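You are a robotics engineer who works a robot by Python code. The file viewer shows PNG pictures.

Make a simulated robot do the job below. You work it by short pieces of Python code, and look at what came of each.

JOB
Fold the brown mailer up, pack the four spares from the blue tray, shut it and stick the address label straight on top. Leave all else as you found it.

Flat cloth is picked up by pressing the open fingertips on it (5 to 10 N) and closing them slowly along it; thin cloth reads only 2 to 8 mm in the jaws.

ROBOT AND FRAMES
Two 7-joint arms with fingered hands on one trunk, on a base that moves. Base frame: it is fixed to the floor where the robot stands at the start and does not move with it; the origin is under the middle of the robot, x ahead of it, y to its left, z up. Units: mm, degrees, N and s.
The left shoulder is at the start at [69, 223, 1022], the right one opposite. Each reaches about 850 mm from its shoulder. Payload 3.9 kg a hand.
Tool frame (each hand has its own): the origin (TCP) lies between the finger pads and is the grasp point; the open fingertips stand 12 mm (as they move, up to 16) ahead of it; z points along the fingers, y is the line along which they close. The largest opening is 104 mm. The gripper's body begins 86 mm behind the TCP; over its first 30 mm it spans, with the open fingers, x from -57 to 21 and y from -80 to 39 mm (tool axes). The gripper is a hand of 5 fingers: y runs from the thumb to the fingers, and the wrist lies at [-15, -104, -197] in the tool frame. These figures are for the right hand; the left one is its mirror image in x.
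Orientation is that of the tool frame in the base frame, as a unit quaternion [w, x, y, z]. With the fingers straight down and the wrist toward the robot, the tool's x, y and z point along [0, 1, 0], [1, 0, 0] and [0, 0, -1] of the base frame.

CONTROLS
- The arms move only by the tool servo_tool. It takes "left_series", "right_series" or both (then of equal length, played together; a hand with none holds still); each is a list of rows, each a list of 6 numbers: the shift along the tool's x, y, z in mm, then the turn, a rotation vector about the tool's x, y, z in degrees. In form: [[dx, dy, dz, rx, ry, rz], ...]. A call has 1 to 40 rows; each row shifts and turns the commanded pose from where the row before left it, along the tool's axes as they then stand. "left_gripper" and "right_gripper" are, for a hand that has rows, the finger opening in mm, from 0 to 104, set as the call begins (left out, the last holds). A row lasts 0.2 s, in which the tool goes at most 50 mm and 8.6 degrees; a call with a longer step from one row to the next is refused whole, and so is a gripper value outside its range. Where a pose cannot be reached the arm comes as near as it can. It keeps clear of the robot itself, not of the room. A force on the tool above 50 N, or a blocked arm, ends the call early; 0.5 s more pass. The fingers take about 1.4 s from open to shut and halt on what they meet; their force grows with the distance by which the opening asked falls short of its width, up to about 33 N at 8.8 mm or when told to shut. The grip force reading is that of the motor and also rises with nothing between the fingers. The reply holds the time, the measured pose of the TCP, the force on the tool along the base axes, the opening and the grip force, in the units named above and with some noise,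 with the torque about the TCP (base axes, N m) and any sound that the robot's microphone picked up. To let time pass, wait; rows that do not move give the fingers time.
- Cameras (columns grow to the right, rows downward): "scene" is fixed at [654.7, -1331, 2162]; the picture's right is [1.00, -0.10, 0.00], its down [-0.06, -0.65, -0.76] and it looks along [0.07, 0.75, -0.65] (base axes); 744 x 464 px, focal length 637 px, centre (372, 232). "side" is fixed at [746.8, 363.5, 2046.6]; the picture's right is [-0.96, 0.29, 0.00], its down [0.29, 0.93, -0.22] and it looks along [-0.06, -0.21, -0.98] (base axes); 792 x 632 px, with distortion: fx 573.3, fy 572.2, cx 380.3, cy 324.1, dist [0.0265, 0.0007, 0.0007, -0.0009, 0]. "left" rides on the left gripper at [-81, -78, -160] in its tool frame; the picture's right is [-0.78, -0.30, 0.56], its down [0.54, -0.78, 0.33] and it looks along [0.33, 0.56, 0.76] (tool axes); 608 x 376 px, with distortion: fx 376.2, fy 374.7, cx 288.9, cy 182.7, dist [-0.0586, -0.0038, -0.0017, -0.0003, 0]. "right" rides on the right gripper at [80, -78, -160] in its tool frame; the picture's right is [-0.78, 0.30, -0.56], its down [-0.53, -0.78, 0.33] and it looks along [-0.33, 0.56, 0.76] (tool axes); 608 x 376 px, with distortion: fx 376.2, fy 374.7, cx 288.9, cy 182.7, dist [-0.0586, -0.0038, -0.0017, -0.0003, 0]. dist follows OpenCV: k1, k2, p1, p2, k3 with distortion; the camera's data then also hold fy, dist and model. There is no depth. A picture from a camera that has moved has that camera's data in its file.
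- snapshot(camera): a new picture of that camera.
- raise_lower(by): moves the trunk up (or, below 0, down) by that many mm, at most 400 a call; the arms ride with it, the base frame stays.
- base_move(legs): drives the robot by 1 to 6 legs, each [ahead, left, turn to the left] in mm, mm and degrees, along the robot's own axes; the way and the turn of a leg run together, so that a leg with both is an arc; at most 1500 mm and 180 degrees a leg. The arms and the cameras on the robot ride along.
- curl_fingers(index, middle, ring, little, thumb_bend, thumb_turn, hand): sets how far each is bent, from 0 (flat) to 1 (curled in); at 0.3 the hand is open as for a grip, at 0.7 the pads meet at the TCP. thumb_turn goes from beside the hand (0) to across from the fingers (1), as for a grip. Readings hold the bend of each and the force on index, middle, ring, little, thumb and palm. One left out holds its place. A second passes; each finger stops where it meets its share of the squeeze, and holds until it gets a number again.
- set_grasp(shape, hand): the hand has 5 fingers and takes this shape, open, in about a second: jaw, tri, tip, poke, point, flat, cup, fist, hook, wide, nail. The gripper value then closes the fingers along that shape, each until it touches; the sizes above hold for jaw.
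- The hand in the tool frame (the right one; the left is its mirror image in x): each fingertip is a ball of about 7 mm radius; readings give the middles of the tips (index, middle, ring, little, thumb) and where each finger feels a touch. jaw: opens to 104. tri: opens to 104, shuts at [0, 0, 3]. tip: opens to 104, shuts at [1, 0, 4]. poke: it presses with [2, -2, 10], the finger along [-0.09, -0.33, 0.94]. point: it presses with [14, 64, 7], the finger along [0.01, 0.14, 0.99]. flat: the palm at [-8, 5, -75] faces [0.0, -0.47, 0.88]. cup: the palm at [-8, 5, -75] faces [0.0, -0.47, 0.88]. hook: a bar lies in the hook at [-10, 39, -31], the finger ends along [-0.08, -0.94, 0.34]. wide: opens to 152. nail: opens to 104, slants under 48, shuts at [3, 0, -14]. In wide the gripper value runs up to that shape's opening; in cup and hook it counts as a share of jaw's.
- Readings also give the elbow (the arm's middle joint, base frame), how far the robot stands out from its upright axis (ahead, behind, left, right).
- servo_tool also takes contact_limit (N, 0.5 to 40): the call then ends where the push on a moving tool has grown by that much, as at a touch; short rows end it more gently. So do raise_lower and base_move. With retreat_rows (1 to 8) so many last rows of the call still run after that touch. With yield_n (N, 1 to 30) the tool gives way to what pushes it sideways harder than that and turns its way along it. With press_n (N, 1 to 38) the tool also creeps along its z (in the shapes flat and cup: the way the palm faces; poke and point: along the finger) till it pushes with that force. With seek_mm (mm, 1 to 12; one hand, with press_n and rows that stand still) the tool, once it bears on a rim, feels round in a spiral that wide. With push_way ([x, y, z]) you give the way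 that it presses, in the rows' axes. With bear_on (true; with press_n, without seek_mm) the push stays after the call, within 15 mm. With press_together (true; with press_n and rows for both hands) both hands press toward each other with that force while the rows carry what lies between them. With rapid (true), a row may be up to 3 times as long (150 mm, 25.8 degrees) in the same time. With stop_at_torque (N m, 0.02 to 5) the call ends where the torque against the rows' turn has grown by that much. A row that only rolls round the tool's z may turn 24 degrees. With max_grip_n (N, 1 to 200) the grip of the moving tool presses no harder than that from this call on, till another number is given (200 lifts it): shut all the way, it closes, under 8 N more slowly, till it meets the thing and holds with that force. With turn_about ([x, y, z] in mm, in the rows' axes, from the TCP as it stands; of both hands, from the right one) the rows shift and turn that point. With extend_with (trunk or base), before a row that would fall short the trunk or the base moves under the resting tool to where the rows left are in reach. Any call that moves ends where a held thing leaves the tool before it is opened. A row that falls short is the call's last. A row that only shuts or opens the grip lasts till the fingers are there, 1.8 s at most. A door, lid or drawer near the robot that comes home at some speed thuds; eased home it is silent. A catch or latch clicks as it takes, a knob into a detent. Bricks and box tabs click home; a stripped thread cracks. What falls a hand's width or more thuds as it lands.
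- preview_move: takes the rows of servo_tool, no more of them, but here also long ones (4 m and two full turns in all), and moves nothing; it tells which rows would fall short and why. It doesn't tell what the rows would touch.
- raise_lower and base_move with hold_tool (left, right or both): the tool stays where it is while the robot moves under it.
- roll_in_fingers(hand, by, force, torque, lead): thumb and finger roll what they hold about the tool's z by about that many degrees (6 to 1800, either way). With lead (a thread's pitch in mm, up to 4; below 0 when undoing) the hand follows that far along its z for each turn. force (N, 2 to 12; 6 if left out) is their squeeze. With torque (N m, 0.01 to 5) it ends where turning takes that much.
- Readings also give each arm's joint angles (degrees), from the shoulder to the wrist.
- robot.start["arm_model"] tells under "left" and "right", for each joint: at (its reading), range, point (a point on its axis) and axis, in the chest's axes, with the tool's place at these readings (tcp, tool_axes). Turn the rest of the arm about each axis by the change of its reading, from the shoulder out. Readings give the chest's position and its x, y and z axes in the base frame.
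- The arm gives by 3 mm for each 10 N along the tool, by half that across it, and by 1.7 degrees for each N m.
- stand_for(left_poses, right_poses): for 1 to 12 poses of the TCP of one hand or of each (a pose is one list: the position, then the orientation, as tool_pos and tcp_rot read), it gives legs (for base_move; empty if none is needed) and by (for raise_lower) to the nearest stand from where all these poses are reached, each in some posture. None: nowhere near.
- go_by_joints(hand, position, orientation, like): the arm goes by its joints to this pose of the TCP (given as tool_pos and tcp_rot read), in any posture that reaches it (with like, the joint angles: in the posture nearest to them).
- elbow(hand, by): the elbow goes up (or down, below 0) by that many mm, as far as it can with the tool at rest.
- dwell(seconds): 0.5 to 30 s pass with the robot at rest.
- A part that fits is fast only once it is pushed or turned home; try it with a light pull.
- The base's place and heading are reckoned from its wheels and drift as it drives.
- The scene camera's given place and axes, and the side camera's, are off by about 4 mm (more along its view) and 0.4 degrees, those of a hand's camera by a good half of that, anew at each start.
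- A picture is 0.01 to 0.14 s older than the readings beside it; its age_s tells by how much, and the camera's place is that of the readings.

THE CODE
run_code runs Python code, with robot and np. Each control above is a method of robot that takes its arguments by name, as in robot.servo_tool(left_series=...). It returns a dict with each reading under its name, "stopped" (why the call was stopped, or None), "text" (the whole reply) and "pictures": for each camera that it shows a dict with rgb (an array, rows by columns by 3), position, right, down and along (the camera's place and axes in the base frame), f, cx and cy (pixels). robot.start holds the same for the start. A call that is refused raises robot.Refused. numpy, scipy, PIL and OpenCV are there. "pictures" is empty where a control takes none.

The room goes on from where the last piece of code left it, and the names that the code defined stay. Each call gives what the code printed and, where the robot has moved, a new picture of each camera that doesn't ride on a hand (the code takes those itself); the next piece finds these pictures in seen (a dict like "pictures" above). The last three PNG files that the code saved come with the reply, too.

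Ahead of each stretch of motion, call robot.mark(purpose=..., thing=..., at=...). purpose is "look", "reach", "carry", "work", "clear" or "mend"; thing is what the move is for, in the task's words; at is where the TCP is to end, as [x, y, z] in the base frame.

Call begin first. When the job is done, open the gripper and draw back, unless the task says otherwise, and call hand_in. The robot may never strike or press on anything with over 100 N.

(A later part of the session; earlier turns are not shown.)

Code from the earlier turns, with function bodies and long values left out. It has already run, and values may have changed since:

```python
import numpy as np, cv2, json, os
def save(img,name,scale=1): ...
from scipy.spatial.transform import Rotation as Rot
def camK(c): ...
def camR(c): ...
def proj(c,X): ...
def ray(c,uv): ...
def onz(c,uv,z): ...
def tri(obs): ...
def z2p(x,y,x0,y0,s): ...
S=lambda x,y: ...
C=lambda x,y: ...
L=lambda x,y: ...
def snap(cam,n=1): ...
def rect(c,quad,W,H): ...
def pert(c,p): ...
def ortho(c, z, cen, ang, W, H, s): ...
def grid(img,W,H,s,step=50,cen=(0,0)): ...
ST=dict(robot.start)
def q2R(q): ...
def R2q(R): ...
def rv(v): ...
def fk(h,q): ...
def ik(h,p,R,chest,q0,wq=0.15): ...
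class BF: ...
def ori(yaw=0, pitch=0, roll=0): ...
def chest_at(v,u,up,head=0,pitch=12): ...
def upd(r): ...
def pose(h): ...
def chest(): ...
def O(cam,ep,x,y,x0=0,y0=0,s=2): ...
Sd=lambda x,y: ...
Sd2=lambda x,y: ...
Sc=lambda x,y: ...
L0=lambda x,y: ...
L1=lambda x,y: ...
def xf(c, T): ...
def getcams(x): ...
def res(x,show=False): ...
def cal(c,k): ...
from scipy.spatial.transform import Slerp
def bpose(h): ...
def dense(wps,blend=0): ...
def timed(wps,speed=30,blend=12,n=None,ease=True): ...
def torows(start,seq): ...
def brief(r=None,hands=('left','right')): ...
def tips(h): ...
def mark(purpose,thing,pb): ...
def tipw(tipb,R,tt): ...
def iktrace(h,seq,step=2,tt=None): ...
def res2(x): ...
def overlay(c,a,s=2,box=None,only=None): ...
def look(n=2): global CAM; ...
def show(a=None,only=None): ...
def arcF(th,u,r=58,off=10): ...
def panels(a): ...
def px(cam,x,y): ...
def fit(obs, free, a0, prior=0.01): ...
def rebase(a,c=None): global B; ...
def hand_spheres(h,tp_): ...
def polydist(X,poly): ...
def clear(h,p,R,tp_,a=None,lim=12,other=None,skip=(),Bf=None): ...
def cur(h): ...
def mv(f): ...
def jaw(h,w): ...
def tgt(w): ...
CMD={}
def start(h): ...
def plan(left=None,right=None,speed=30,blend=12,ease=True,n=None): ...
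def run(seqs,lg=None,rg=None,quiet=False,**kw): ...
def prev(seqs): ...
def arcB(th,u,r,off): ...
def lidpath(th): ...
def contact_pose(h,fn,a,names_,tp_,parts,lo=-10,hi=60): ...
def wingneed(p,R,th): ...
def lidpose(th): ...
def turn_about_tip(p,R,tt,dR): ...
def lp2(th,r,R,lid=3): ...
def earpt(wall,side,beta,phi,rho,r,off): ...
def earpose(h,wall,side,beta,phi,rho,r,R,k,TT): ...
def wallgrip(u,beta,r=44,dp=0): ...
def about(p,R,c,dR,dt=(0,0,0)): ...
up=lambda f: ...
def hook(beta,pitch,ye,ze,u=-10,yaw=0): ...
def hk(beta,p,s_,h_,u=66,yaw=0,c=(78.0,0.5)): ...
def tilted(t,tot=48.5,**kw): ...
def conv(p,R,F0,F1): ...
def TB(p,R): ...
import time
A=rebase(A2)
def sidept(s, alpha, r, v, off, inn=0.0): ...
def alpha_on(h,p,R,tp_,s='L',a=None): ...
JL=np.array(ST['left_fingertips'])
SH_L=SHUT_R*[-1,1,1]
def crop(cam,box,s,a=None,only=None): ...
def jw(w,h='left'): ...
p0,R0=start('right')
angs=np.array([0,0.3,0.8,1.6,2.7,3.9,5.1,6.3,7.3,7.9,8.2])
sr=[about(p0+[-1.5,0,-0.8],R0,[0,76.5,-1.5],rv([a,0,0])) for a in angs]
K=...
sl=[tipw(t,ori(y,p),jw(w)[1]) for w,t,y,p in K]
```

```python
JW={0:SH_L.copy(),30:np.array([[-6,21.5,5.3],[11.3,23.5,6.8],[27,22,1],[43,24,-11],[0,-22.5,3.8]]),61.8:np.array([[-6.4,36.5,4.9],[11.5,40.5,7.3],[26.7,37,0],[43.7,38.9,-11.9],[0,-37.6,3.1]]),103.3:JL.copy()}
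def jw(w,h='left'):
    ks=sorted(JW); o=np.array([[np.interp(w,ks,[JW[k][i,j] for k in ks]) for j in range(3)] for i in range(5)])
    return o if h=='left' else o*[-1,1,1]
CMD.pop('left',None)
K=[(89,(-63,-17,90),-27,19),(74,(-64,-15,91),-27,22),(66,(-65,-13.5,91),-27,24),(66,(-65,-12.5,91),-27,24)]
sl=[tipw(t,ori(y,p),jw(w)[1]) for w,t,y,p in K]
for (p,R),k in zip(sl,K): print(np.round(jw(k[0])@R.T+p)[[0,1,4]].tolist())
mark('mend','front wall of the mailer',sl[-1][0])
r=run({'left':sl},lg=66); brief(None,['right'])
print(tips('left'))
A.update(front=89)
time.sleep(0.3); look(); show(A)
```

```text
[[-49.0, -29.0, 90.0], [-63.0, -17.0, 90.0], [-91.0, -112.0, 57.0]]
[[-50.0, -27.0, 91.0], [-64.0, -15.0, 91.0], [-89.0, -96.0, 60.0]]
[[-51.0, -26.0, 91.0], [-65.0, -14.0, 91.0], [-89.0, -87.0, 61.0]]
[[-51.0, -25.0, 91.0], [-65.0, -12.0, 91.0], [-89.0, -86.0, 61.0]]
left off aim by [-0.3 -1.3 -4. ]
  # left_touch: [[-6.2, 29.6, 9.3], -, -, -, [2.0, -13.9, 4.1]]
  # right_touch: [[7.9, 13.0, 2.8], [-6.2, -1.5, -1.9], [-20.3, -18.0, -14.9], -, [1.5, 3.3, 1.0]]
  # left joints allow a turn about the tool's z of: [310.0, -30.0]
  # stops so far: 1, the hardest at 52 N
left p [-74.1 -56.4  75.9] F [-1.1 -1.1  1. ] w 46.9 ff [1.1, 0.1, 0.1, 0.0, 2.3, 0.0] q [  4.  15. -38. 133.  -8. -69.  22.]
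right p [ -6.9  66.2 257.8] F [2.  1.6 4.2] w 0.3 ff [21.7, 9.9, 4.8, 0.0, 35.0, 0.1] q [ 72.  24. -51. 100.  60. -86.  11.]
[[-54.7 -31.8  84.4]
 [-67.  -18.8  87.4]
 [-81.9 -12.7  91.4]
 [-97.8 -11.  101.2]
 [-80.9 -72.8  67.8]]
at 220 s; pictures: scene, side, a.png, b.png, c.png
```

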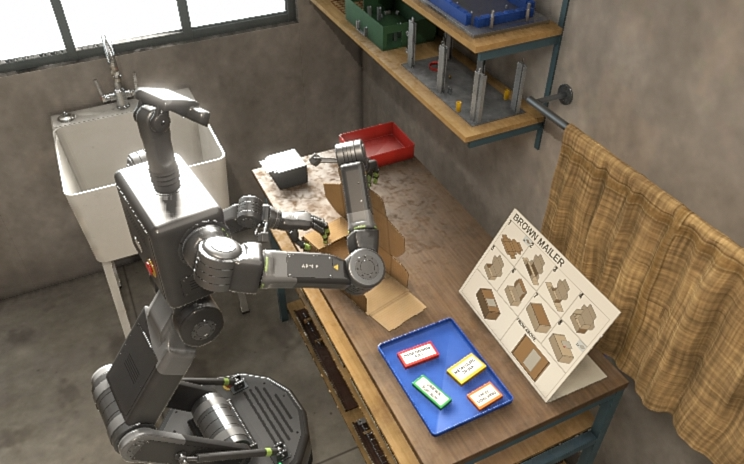

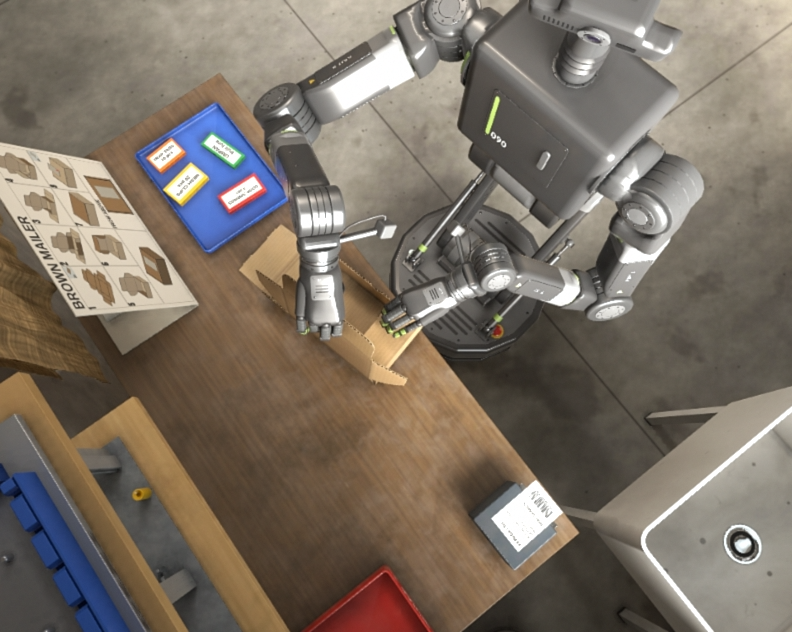

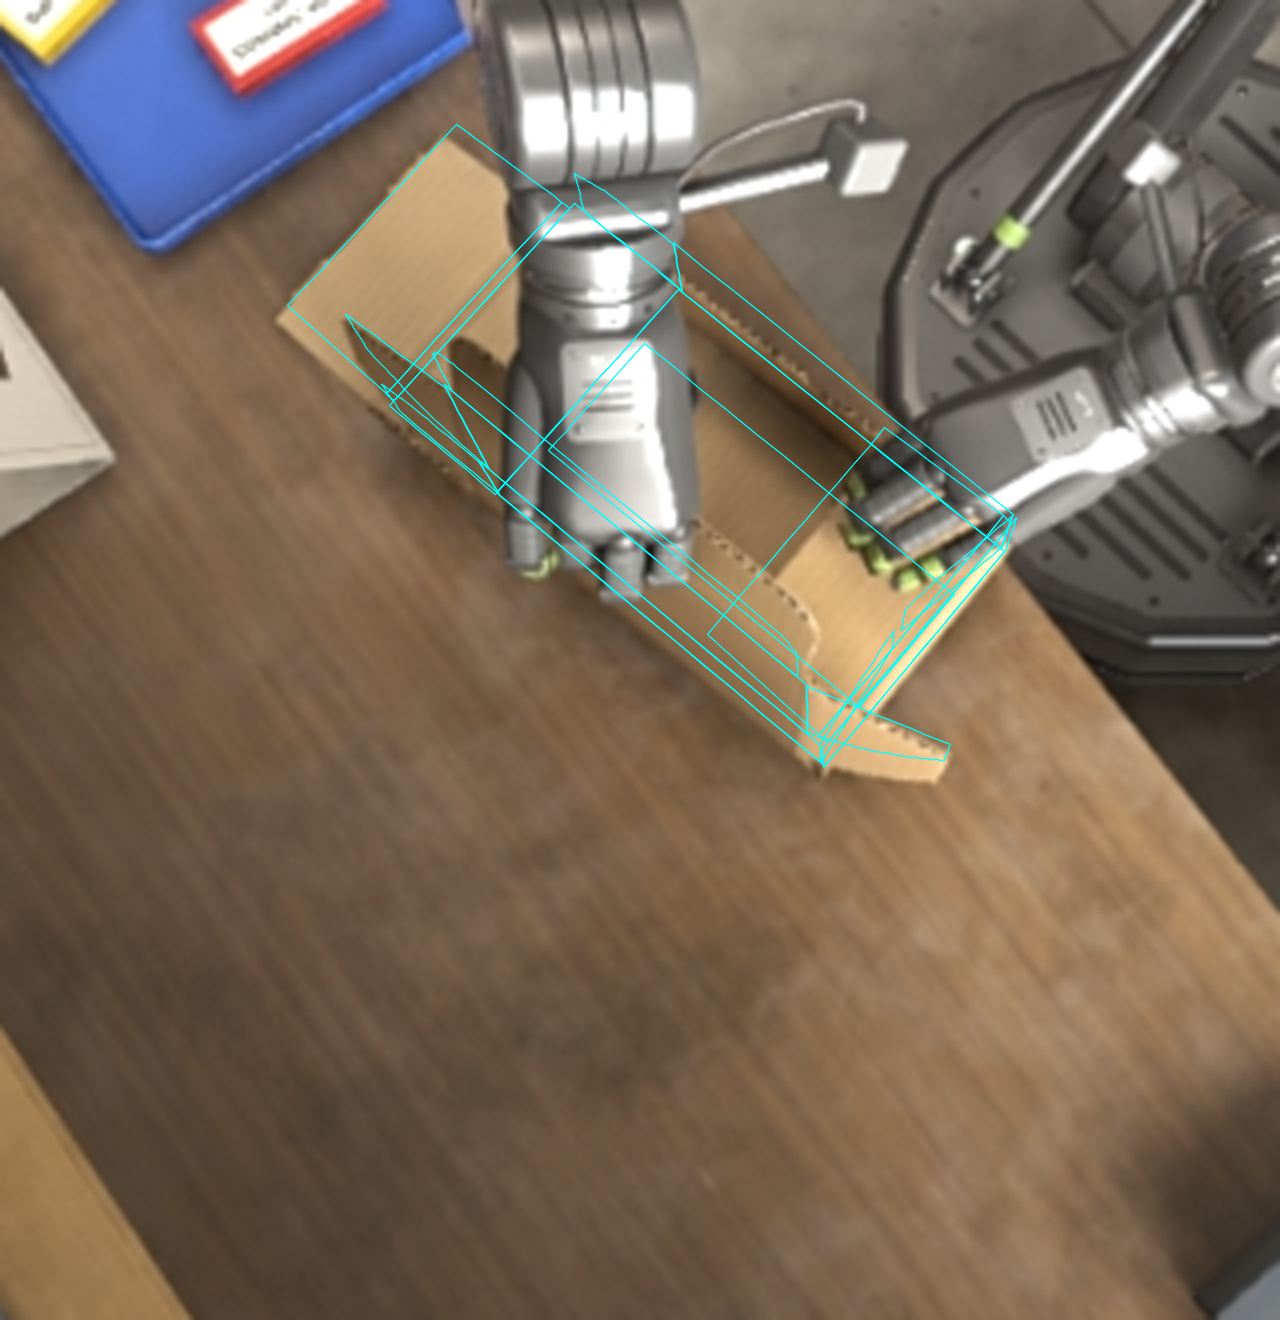

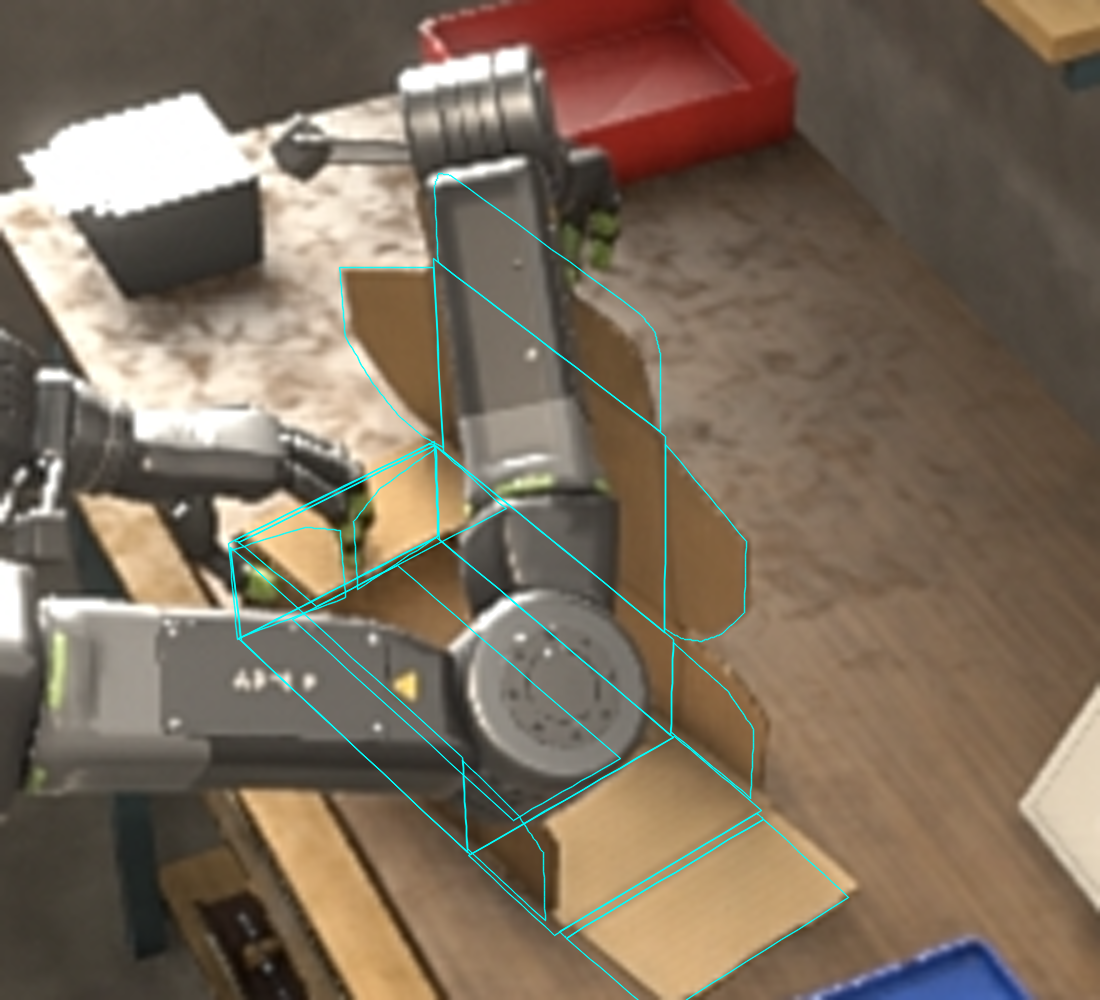

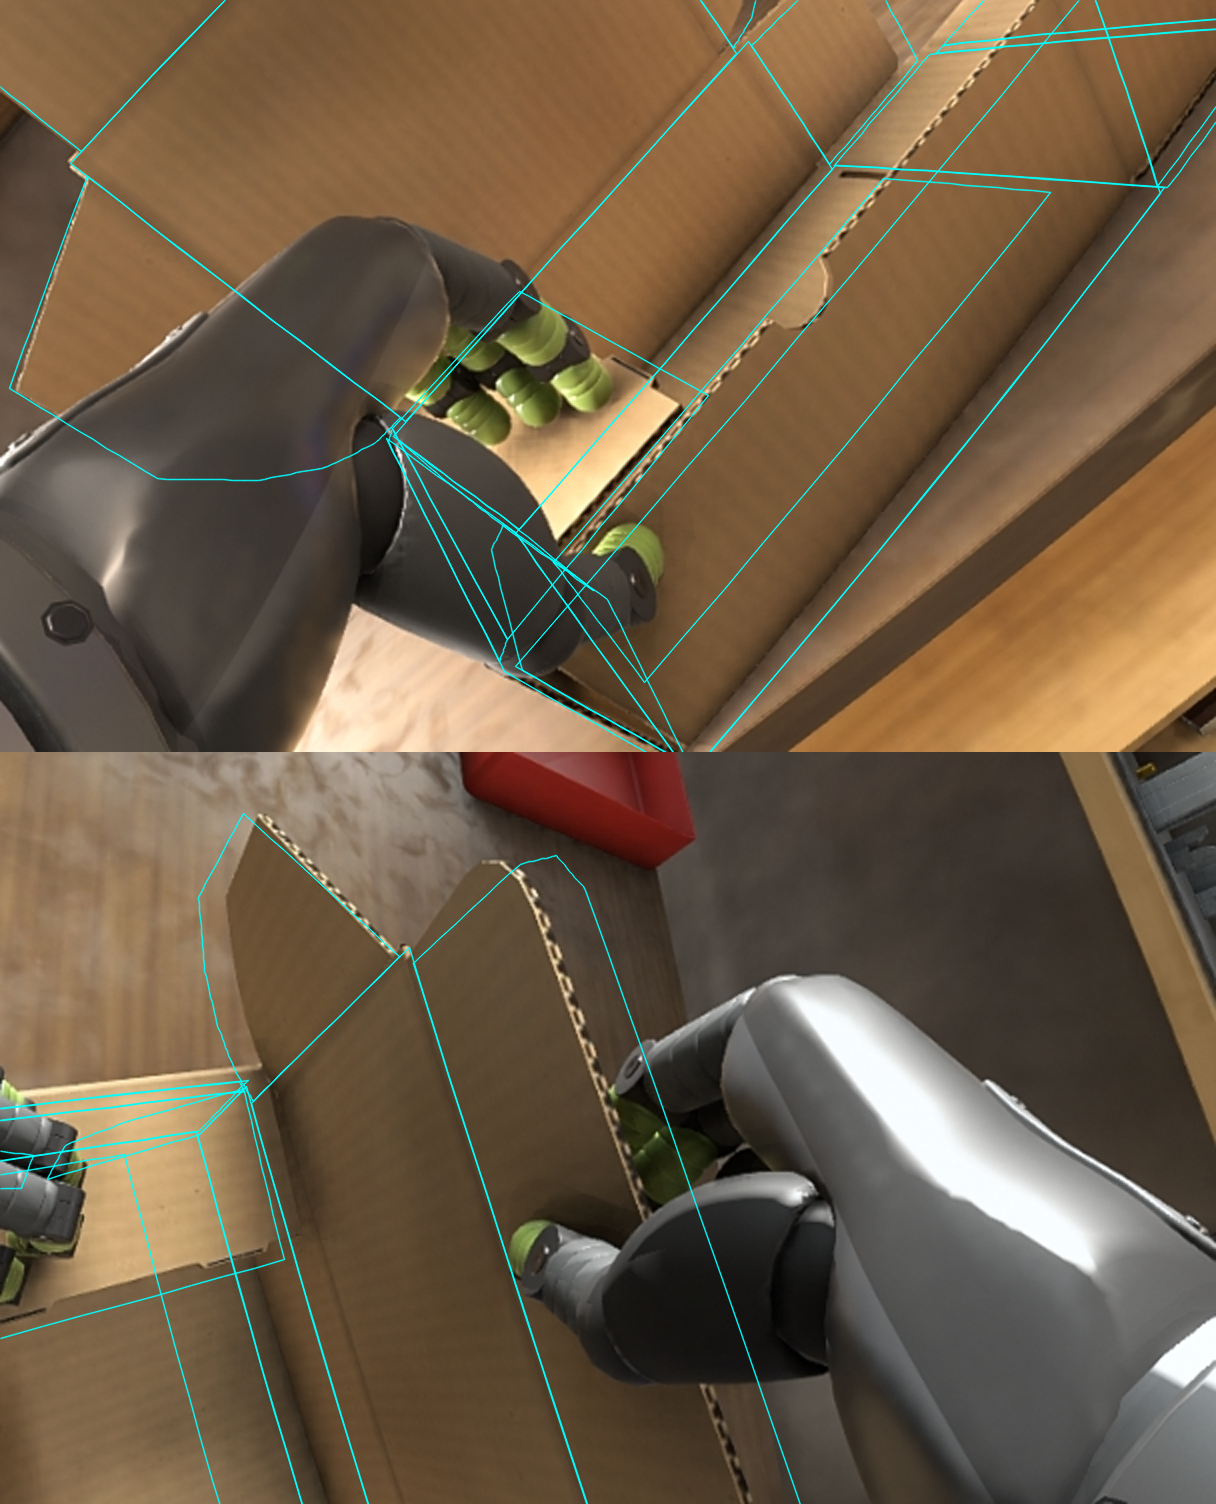

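```python
def reread():
    r=robot.snapshot(camera='left'); upd(r); return r
r=reread(); brief(r); print(np.array(ST['left_fingertips'])); print(tips('left'))
obs=[('side','inR',2,276,320),('side','inR',1,447,139),('scene','inR',2,857,887),('left','slots',2,864,175),('left','front',1,1135,180),('left','inL',1,682,403),('right','inL',2,269,1246),('right','sideL',2,262,1064),('side','back',0,822,778),('left','lid',3,70,160),('right','lid',3,405,948)]
A2=fit(obs,['du','dv','yaw','sideL','inL','lid'],{**A,'dv':8,'back':90,'spL':35})
```

```text
# taken
left p [-74.1 -56.4  75.9] F [-1.1 -1.1  1. ] w 46.9 ff [1.1, 0.1, 0.1, 0.0, 2.3, 0.0] q [  4.  15. -38. 133.  -8. -69.  22.]
right p [ -6.9  66.2 257.8] F [2.  1.6 4.2] w 0.3 ff [21.7, 9.9, 4.8, 0.0, 35.0, 0.1] q [ 72.  24. -51. 100.  60. -86.  11.]
[[ -6.   31.6   4.3]
 [ 10.9  38.2   4. ]
 [ 27.   38.5  -0.2]
 [ 42.   37.  -11.3]
 [ -1.5 -19.5   0.5]]
[[-54.7 -31.8  84.4]
 [-67.  -18.8  87.4]
 [-81.9 -12.7  91.4]
 [-97.8 -11.  101.2]
 [-80.9 -72.8  67.8]]
{'front': 89, 'du': 0.7, 'dv': 8.1, 'yaw': 0.5, 'back': 90, 'lid': 4.2, 'frontL': 100, 'frontR': 0, 'rx': 0, 'dz': 0, 'wingL': 21, 'backL': 98, 'ry': 0, 'sideL': 85.2, 'sideR': 0, 'inL': 94.7, 'spL': 35}
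res [ 0.5  1.4  1.   2.4  3.8  0.5 13.6  1.6  2.8  1.7  0.2]
at 220 s; pictures: none, as the robot has not moved
```

```python
A=rebase(A2)
p0,R0=start('left')
wl=[about(p0,R0,[-117,0,77],rv([0,a,0]),(d,0,0)) for a,d in((8,3),(16,5),(24,6))]
for p,R in wl: print(np.round(np.array(ST['left_fingertips'])@R.T+p).tolist(),clear('left',p,R,np.array(ST['left_fingertips']),A,skip=('inL','spineL','frontL'),other=cur('right')))
sl=plan(left=wl,n=7,blend=2)
if prev(sl):
    mark('work','left inner flap of the mailer',wl[-1][0])
    r=run(sl,contact_limit=8); brief(None,['right']); print(tips('left')); print(np.array(ST['left_fingertips']))
    A.update(sideL=90,inL=114,spL=30,frontL=90,backL=90)
    time.sleep(0.3); look(); show(A)
```

```text
frame [716.4  88.2 823.7] 34.1
[[-52.0, -38.0, 80.0], [-63.0, -25.0, 85.0], [-77.0, -19.0, 91.0], [-92.0, -17.0, 102.0], [-80.0, -79.0, 67.0]] {'thumb_tip/front': -8, 'thumb/front': 11}
[[-50.0, -38.0, 71.0], [-61.0, -25.0, 78.0], [-74.0, -19.0, 86.0], [-87.0, -17.0, 99.0], [-80.0, -79.0, 62.0]] {'thumb_tip/front': -8, 'thumb/front': 10}
[[-50.0, -38.0, 63.0], [-60.0, -25.0, 71.0], [-72.0, -19.0, 80.0], [-83.0, -17.0, 95.0], [-81.0, -79.0, 58.0]] {'thumb_tip/front': -8, 'thumb/front': 9}
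every row is in reach
left off aim by [-1.6 -0.4 -2.8]
  # left_touch: [-, [14.6, 29.1, 12.2], -, -, [2.9, -17.5, 4.9]]
  # right_touch: [[7.5, 12.6, 2.4], [-5.8, -1.8, -1.9], [-20.8, -18.1, -15.1], -, [1.8, 2.6, 0.8]]
  # left joints allow a turn about the tool's z of: [260.0, -50.0]
  # stops so far: 1, the hardest at 52 N
left p [-73.1 -62.9  59.7] F [0.9 0.  3.5] w 41.2 ff [0.0, 2.2, 0.1, 0.0, 0.4, 0.0] q [ 17.  12. -54. 126. -19. -90.  18.]
right p [ -7.1  57.8 257.9] F [ 0.9 -1.3  4.6] w 0.3 ff [20.9, 9.3, 5.9, 0.0, 35.6, 0.1] q [ 72.  24. -51. 100.  60. -86.  11.]
[[-54.  -42.3  59.4]
 [-65.6 -30.7  66.1]
 [-81.6 -30.5  73.3]
 [-90.4 -25.6  91. ]
 [-86.8 -81.8  53.3]]
[[ -5.8  27.3   3.6]
 [ 11.4  31.4   4. ]
 [ 27.   24.    0.9]
 [ 42.9  26.4 -11.6]
 [ -0.2 -24.1   2.1]]
at 222 s; pictures: scene, side, a.png, b.png, c.png
```

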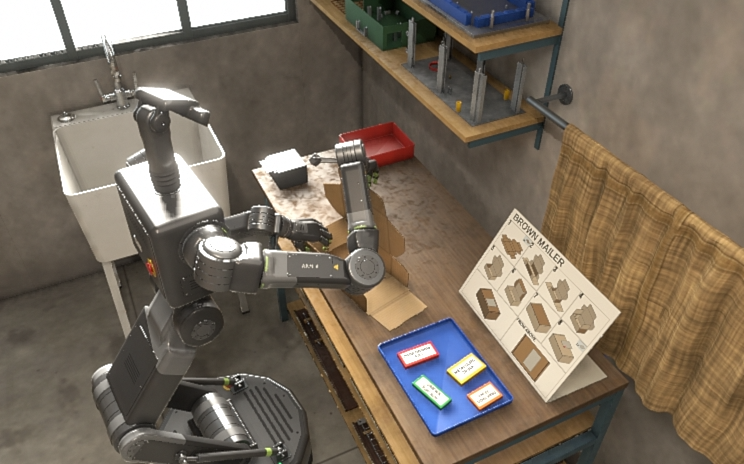

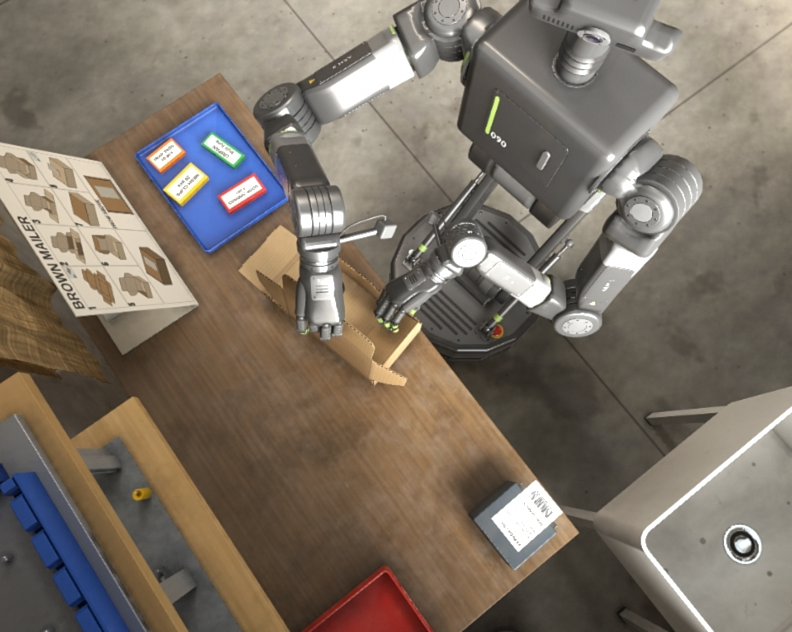

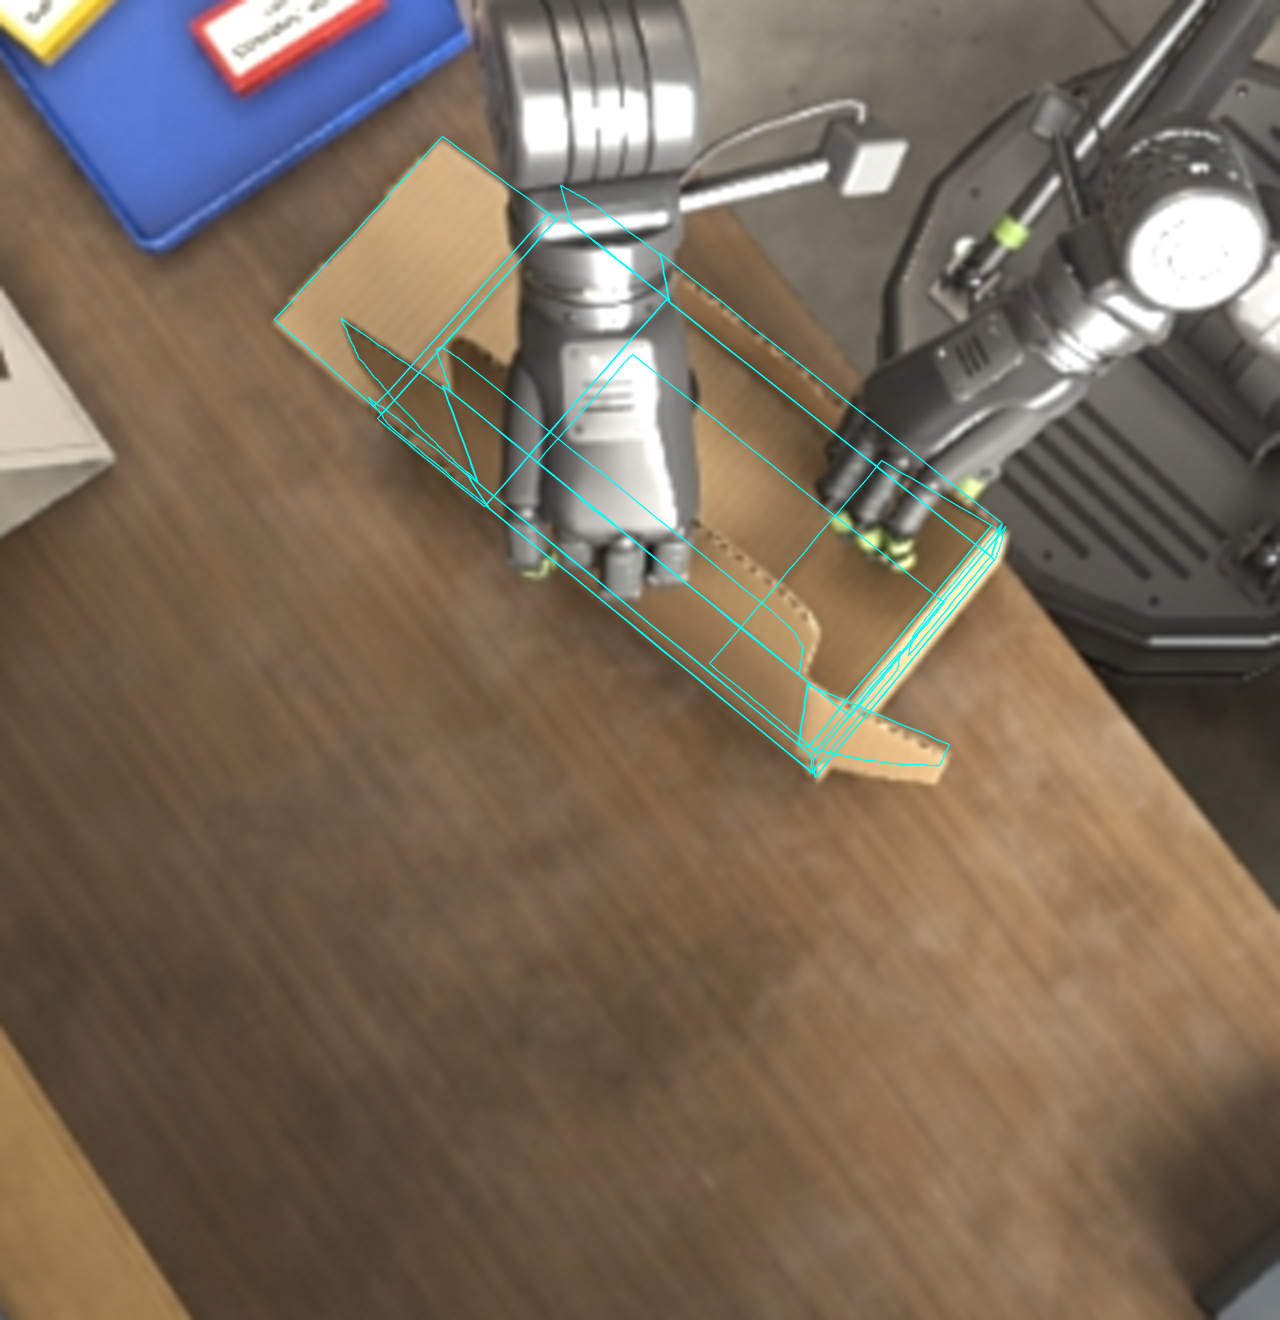

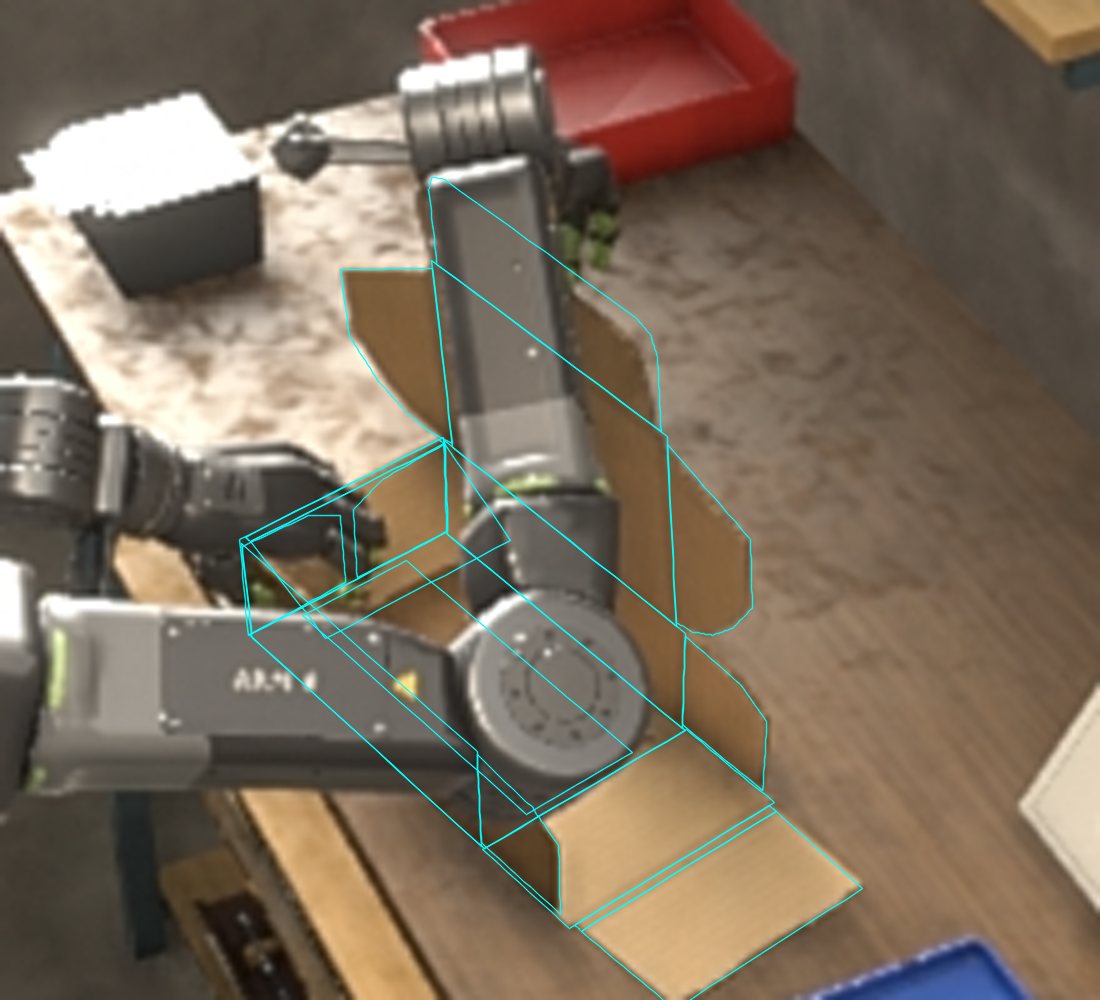

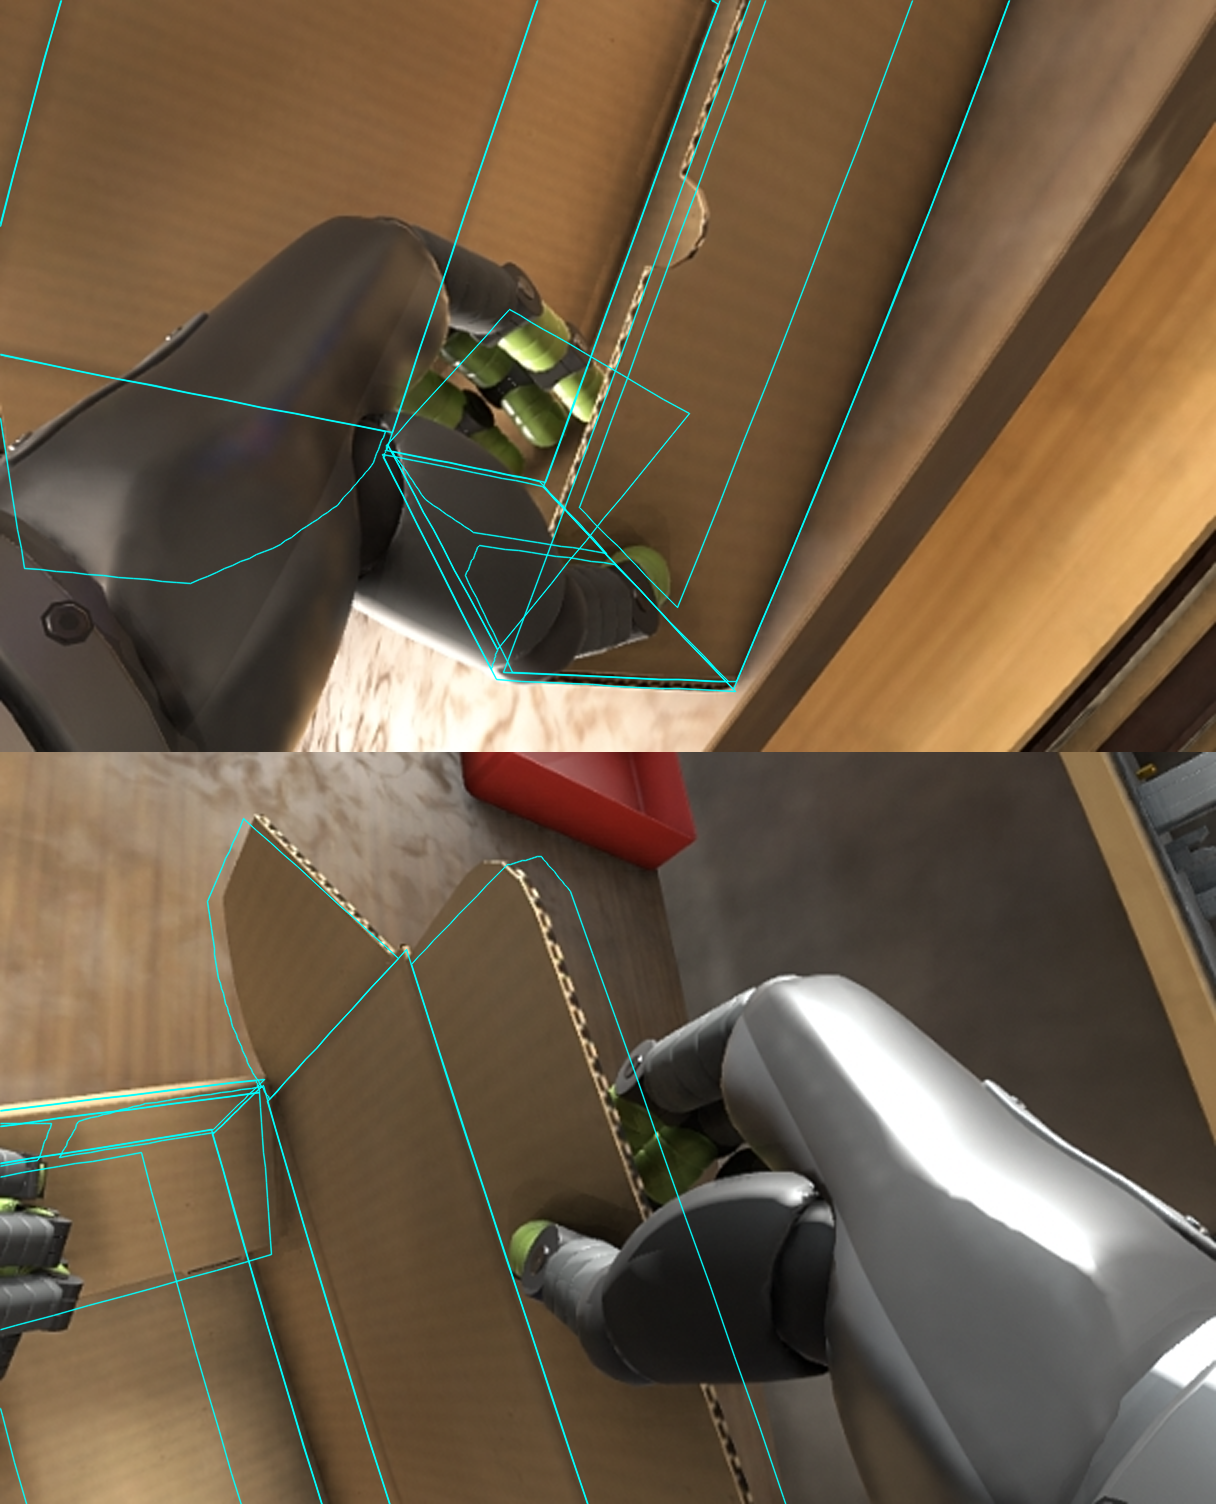

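```python
JW[41.2]=np.array([[-5.8,27.3,3.6],[11.4,31,4.5],[27,26,.9],[42.9,26.4,-11.6],[-.2,-25,2.1]]); JW.pop(30,None)
JW[61.8][1,2]=5.5
p0,R0=bpose('left'); CMD.pop('left',None)
t0=tips('left')[1]
Rend=ori(-88,14)
n=11; ws=[56,71,82]+[82]*8
f=np.array([0.01,0.04,0.1,0.2,0.33,0.46,0.6,0.74,0.86,0.95,1.0])
RR=Slerp([0,1],Rot.from_matrix([R0,Rend]))(f).as_matrix()
A.update(sideL=88.5,inL=116,spL=30,front=90)
sl=[]
for k in range(n):
    t=t0+np.array([0.5,3*f[k],-0.5-1.5*f[k]])
    sl.append(tipw(t,RR[k],jw(ws[k])[1])); p,R=sl[-1]
    print(np.round(jw(ws[k])@R.T+p)[[0,1,2,4]].tolist(),clear('left',p,R,jw(ws[k]),A,skip=('frontL',),other=cur('right'),lim=6))
prev({'left':sl})
```

```text
[[-53.0, -43.0, 59.0], [-65.0, -31.0, 66.0], [-79.0, -28.0, 75.0], [-96.0, -95.0, 50.0]] {'index_tip/inL': -2, 'middle_tip/inL': -1, 'ring_tip/inL': 2}
[[-53.0, -43.0, 59.0], [-65.0, -31.0, 66.0], [-77.0, -26.0, 76.0], [-105.0, -106.0, 47.0]] {'index_tip/inL': -2, 'middle_tip/inL': -1, 'ring_tip/inL': 3}
[[-54.0, -43.0, 59.0], [-65.0, -30.0, 65.0], [-76.0, -24.0, 76.0], [-113.0, -113.0, 44.0]] {'index_tip/inL': -2, 'middle_tip/inL': -1, 'ring_tip/inL': 4}
[[-55.0, -44.0, 60.0], [-65.0, -30.0, 65.0], [-76.0, -22.0, 75.0], [-121.0, -108.0, 45.0]] {'index_tip/inL': -2, 'middle_tip/inL': -1, 'ring_tip/inL': 3}
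[[-57.0, -45.0, 60.0], [-65.0, -30.0, 65.0], [-75.0, -20.0, 74.0], [-130.0, -101.0, 46.0]] {'index_tip/inL': -2, 'middle_tip/inL': -1, 'ring_tip/inL': 3}
[[-59.0, -46.0, 61.0], [-65.0, -29.0, 65.0], [-74.0, -18.0, 74.0], [-138.0, -92.0, 46.0]] {'index_tip/inL': -2, 'middle_tip/inL': -2, 'ring_tip/inL': 3}
[[-61.0, -47.0, 62.0], [-65.0, -29.0, 65.0], [-72.0, -16.0, 72.0], [-146.0, -82.0, 46.0]] {'index_tip/inL': -3, 'middle_tip/inL': -2, 'ring_tip/inL': 2}
[[-64.0, -47.0, 63.0], [-65.0, -29.0, 64.0], [-71.0, -14.0, 71.0], [-152.0, -70.0, 45.0]] {'index_tip/inL': -3, 'middle_tip/inL': -2, 'ring_tip/inL': 2}
[[-66.0, -46.0, 63.0], [-65.0, -28.0, 64.0], [-69.0, -13.0, 71.0], [-156.0, -60.0, 44.0]] {'index_tip/inL': -4, 'middle_tip/inL': -2, 'ring_tip/inL': 2}
[[-68.0, -46.0, 63.0], [-65.0, -28.0, 64.0], [-68.0, -12.0, 70.0], [-158.0, -52.0, 42.0]] {'index_tip/inL': -4, 'middle_tip/inL': -2, 'ring_tip/inL': 2}
[[-68.0, -46.0, 64.0], [-65.0, -28.0, 64.0], [-67.0, -12.0, 70.0], [-158.0, -47.0, 41.0]] {'index_tip/inL': -4, 'middle_tip/inL': -2, 'ring_tip/inL': 2}
every row is in reach
at 222 s; pictures: scene, side
```

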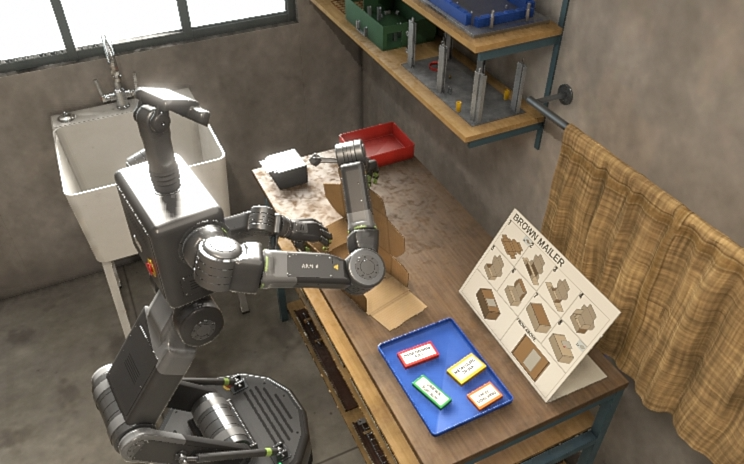

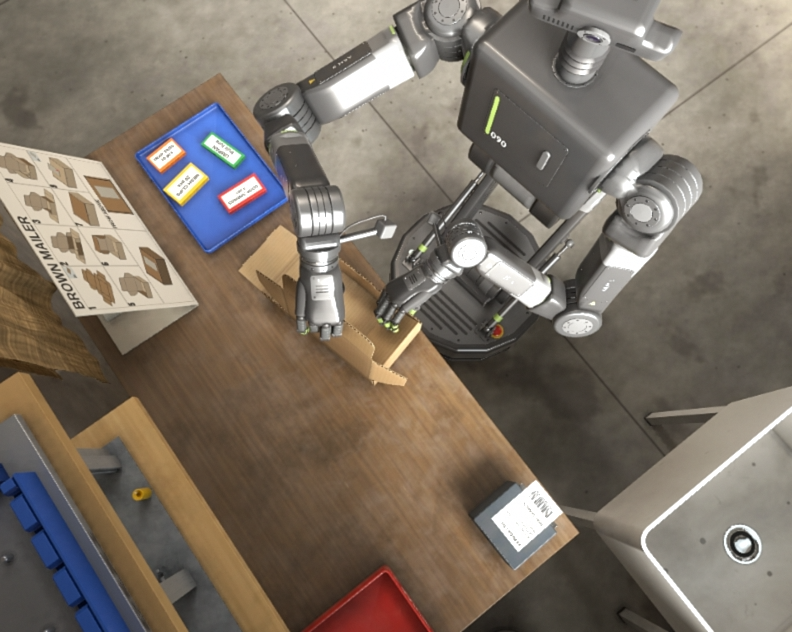

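```python
t0=tips('left')[0]; sl=[]
for k in range(n):
    t=t0+np.array([-3*f[k],2*f[k],0.5*f[k]])
    sl.append(tipw(t,RR[k],jw(ws[k])[0])); p,R=sl[-1]
    print(np.round(jw(ws[k])@R.T+p)[[0,1,4]].tolist(),clear('left',p,R,jw(ws[k]),A,skip=('frontL','inL'),other=cur('right'),lim=8))
mark('work','left inner flap of the mailer',sl[-1][0])
r=run({'left':sl},lg=82); brief(None,['right']); print(tips('left')); print(np.array(ST['left_fingertips']))
time.sleep(0.3); look(); show(A)
```

```text
[[-54.0, -42.0, 59.0], [-66.0, -30.0, 66.0], [-97.0, -95.0, 51.0]] {}
[[-54.0, -42.0, 59.0], [-66.0, -30.0, 66.0], [-106.0, -106.0, 47.0]] {}
[[-54.0, -42.0, 59.0], [-65.0, -29.0, 66.0], [-114.0, -111.0, 44.0]] {}
[[-55.0, -42.0, 59.0], [-64.0, -28.0, 65.0], [-120.0, -105.0, 45.0]] {}
[[-55.0, -42.0, 60.0], [-63.0, -26.0, 64.0], [-128.0, -97.0, 45.0]] {}
[[-55.0, -41.0, 60.0], [-61.0, -25.0, 63.0], [-134.0, -87.0, 45.0]] {}
[[-56.0, -41.0, 60.0], [-59.0, -24.0, 62.0], [-140.0, -76.0, 44.0]] {}
[[-56.0, -41.0, 60.0], [-57.0, -23.0, 62.0], [-144.0, -64.0, 42.0]] {}
[[-57.0, -41.0, 60.0], [-56.0, -22.0, 61.0], [-146.0, -54.0, 40.0]] {}
[[-57.0, -40.0, 60.0], [-54.0, -22.0, 61.0], [-147.0, -46.0, 39.0]] {}
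[[-57.0, -40.0, 60.0], [-54.0, -22.0, 60.0], [-147.0, -42.0, 38.0]] {}
Traceback (most recent call last):
  File "code119", line 8, in <module>
    r=run({'left':sl},lg=82); brief(None,['right']); print(tips('left')); print(np.array(ST['left_fingertips']))
  File "code38", line 22, in run
    r=upd(robot.servo_tool(**a,**kw))
          ~~~~~~~~~~~~~~~~^^^^^^^^^^
Refused: row 7 steps farther than a row can; nothing moved
at 222 s; pictures: scene, side
```

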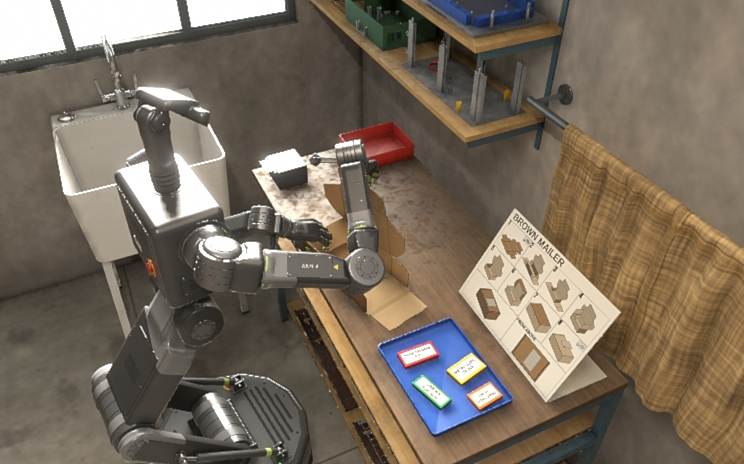

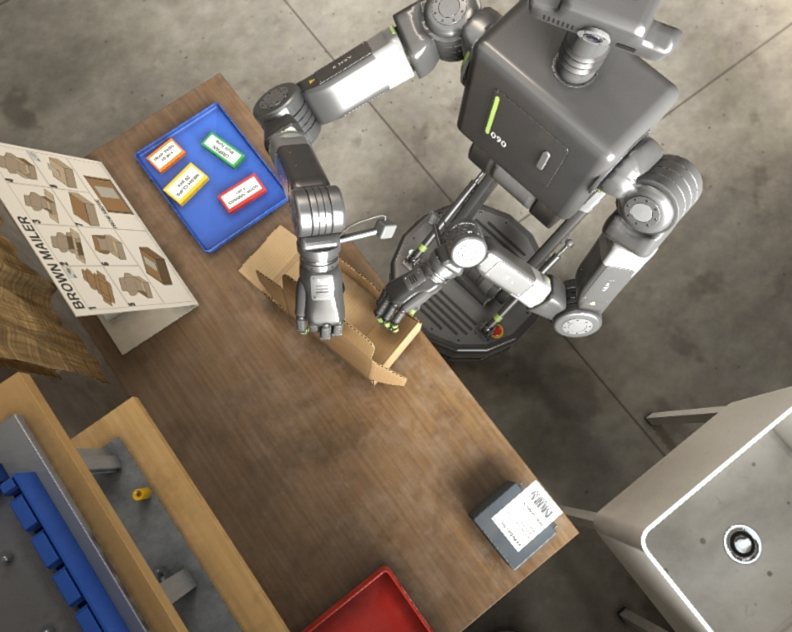

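```python
n=13; ws=[56,71,86]+[88]*10
f=np.array([0.01,0.035,0.08,0.15,0.26,0.37,0.48,0.59,0.70,0.81,0.9,0.965,1.0])
RR=Slerp([0,1],Rot.from_matrix([R0,Rend]))(f).as_matrix()
sl=[tipw(t0+np.array([-3*f[k],2*f[k],0.5*f[k]]),RR[k],jw(ws[k])[0]) for k in range(n)]
mark('work','left inner flap of the mailer',sl[-1][0])
r=run({'left':sl},lg=88); brief(None,['right']); print(tips('left')); print(np.array(ST['left_fingertips']))
time.sleep(0.3); look(); show(A)
```

```text
# left_touch: [[-6.8, 46.8, 8.8], [13.0, 46.9, 9.7], -, -, -]
  # right_touch: [[8.0, 12.5, 2.5], [-5.6, -1.7, -1.8], [-21.2, -17.2, -15.1], -, [2.1, 3.1, 1.8]]
  # left joints allow a turn about the tool's z of: [160.0, -130.0]
  # stops so far: 1, the hardest at 52 N
left p [-105.7  -34.9   49.6] F [-0.2  0.5  1.7] w 87.9 ff [0.3, 0.8, 0.1, 0.0, 0.0, 0.1] q [ 34.  37. -44. 104.  82. -62. -43.]
right p [ -7.2  58.6 258. ] F [ 2.6 -0.2  5.9] w 0.3 ff [20.5, 9.3, 6.7, 0.0, 35.8, 0.1] q [ 72.  24. -51. 100.  61. -86.  11.]
[[ -55.1  -38.5   59.2]
 [ -56.   -22.2   57.8]
 [ -56.6   -6.    63.5]
 [ -61.4   10.1   77.9]
 [-155.8  -36.5   33.5]]
[[ -5.3  51.2   3.3]
 [ 11.1  50.5   4.6]
 [ 27.3  51.8  -0.9]
 [ 43.6  51.3 -15.9]
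 [ -0.1 -52.6   3.1]]
at 225 s; pictures: scene, side, a.png, b.png, c.png
```

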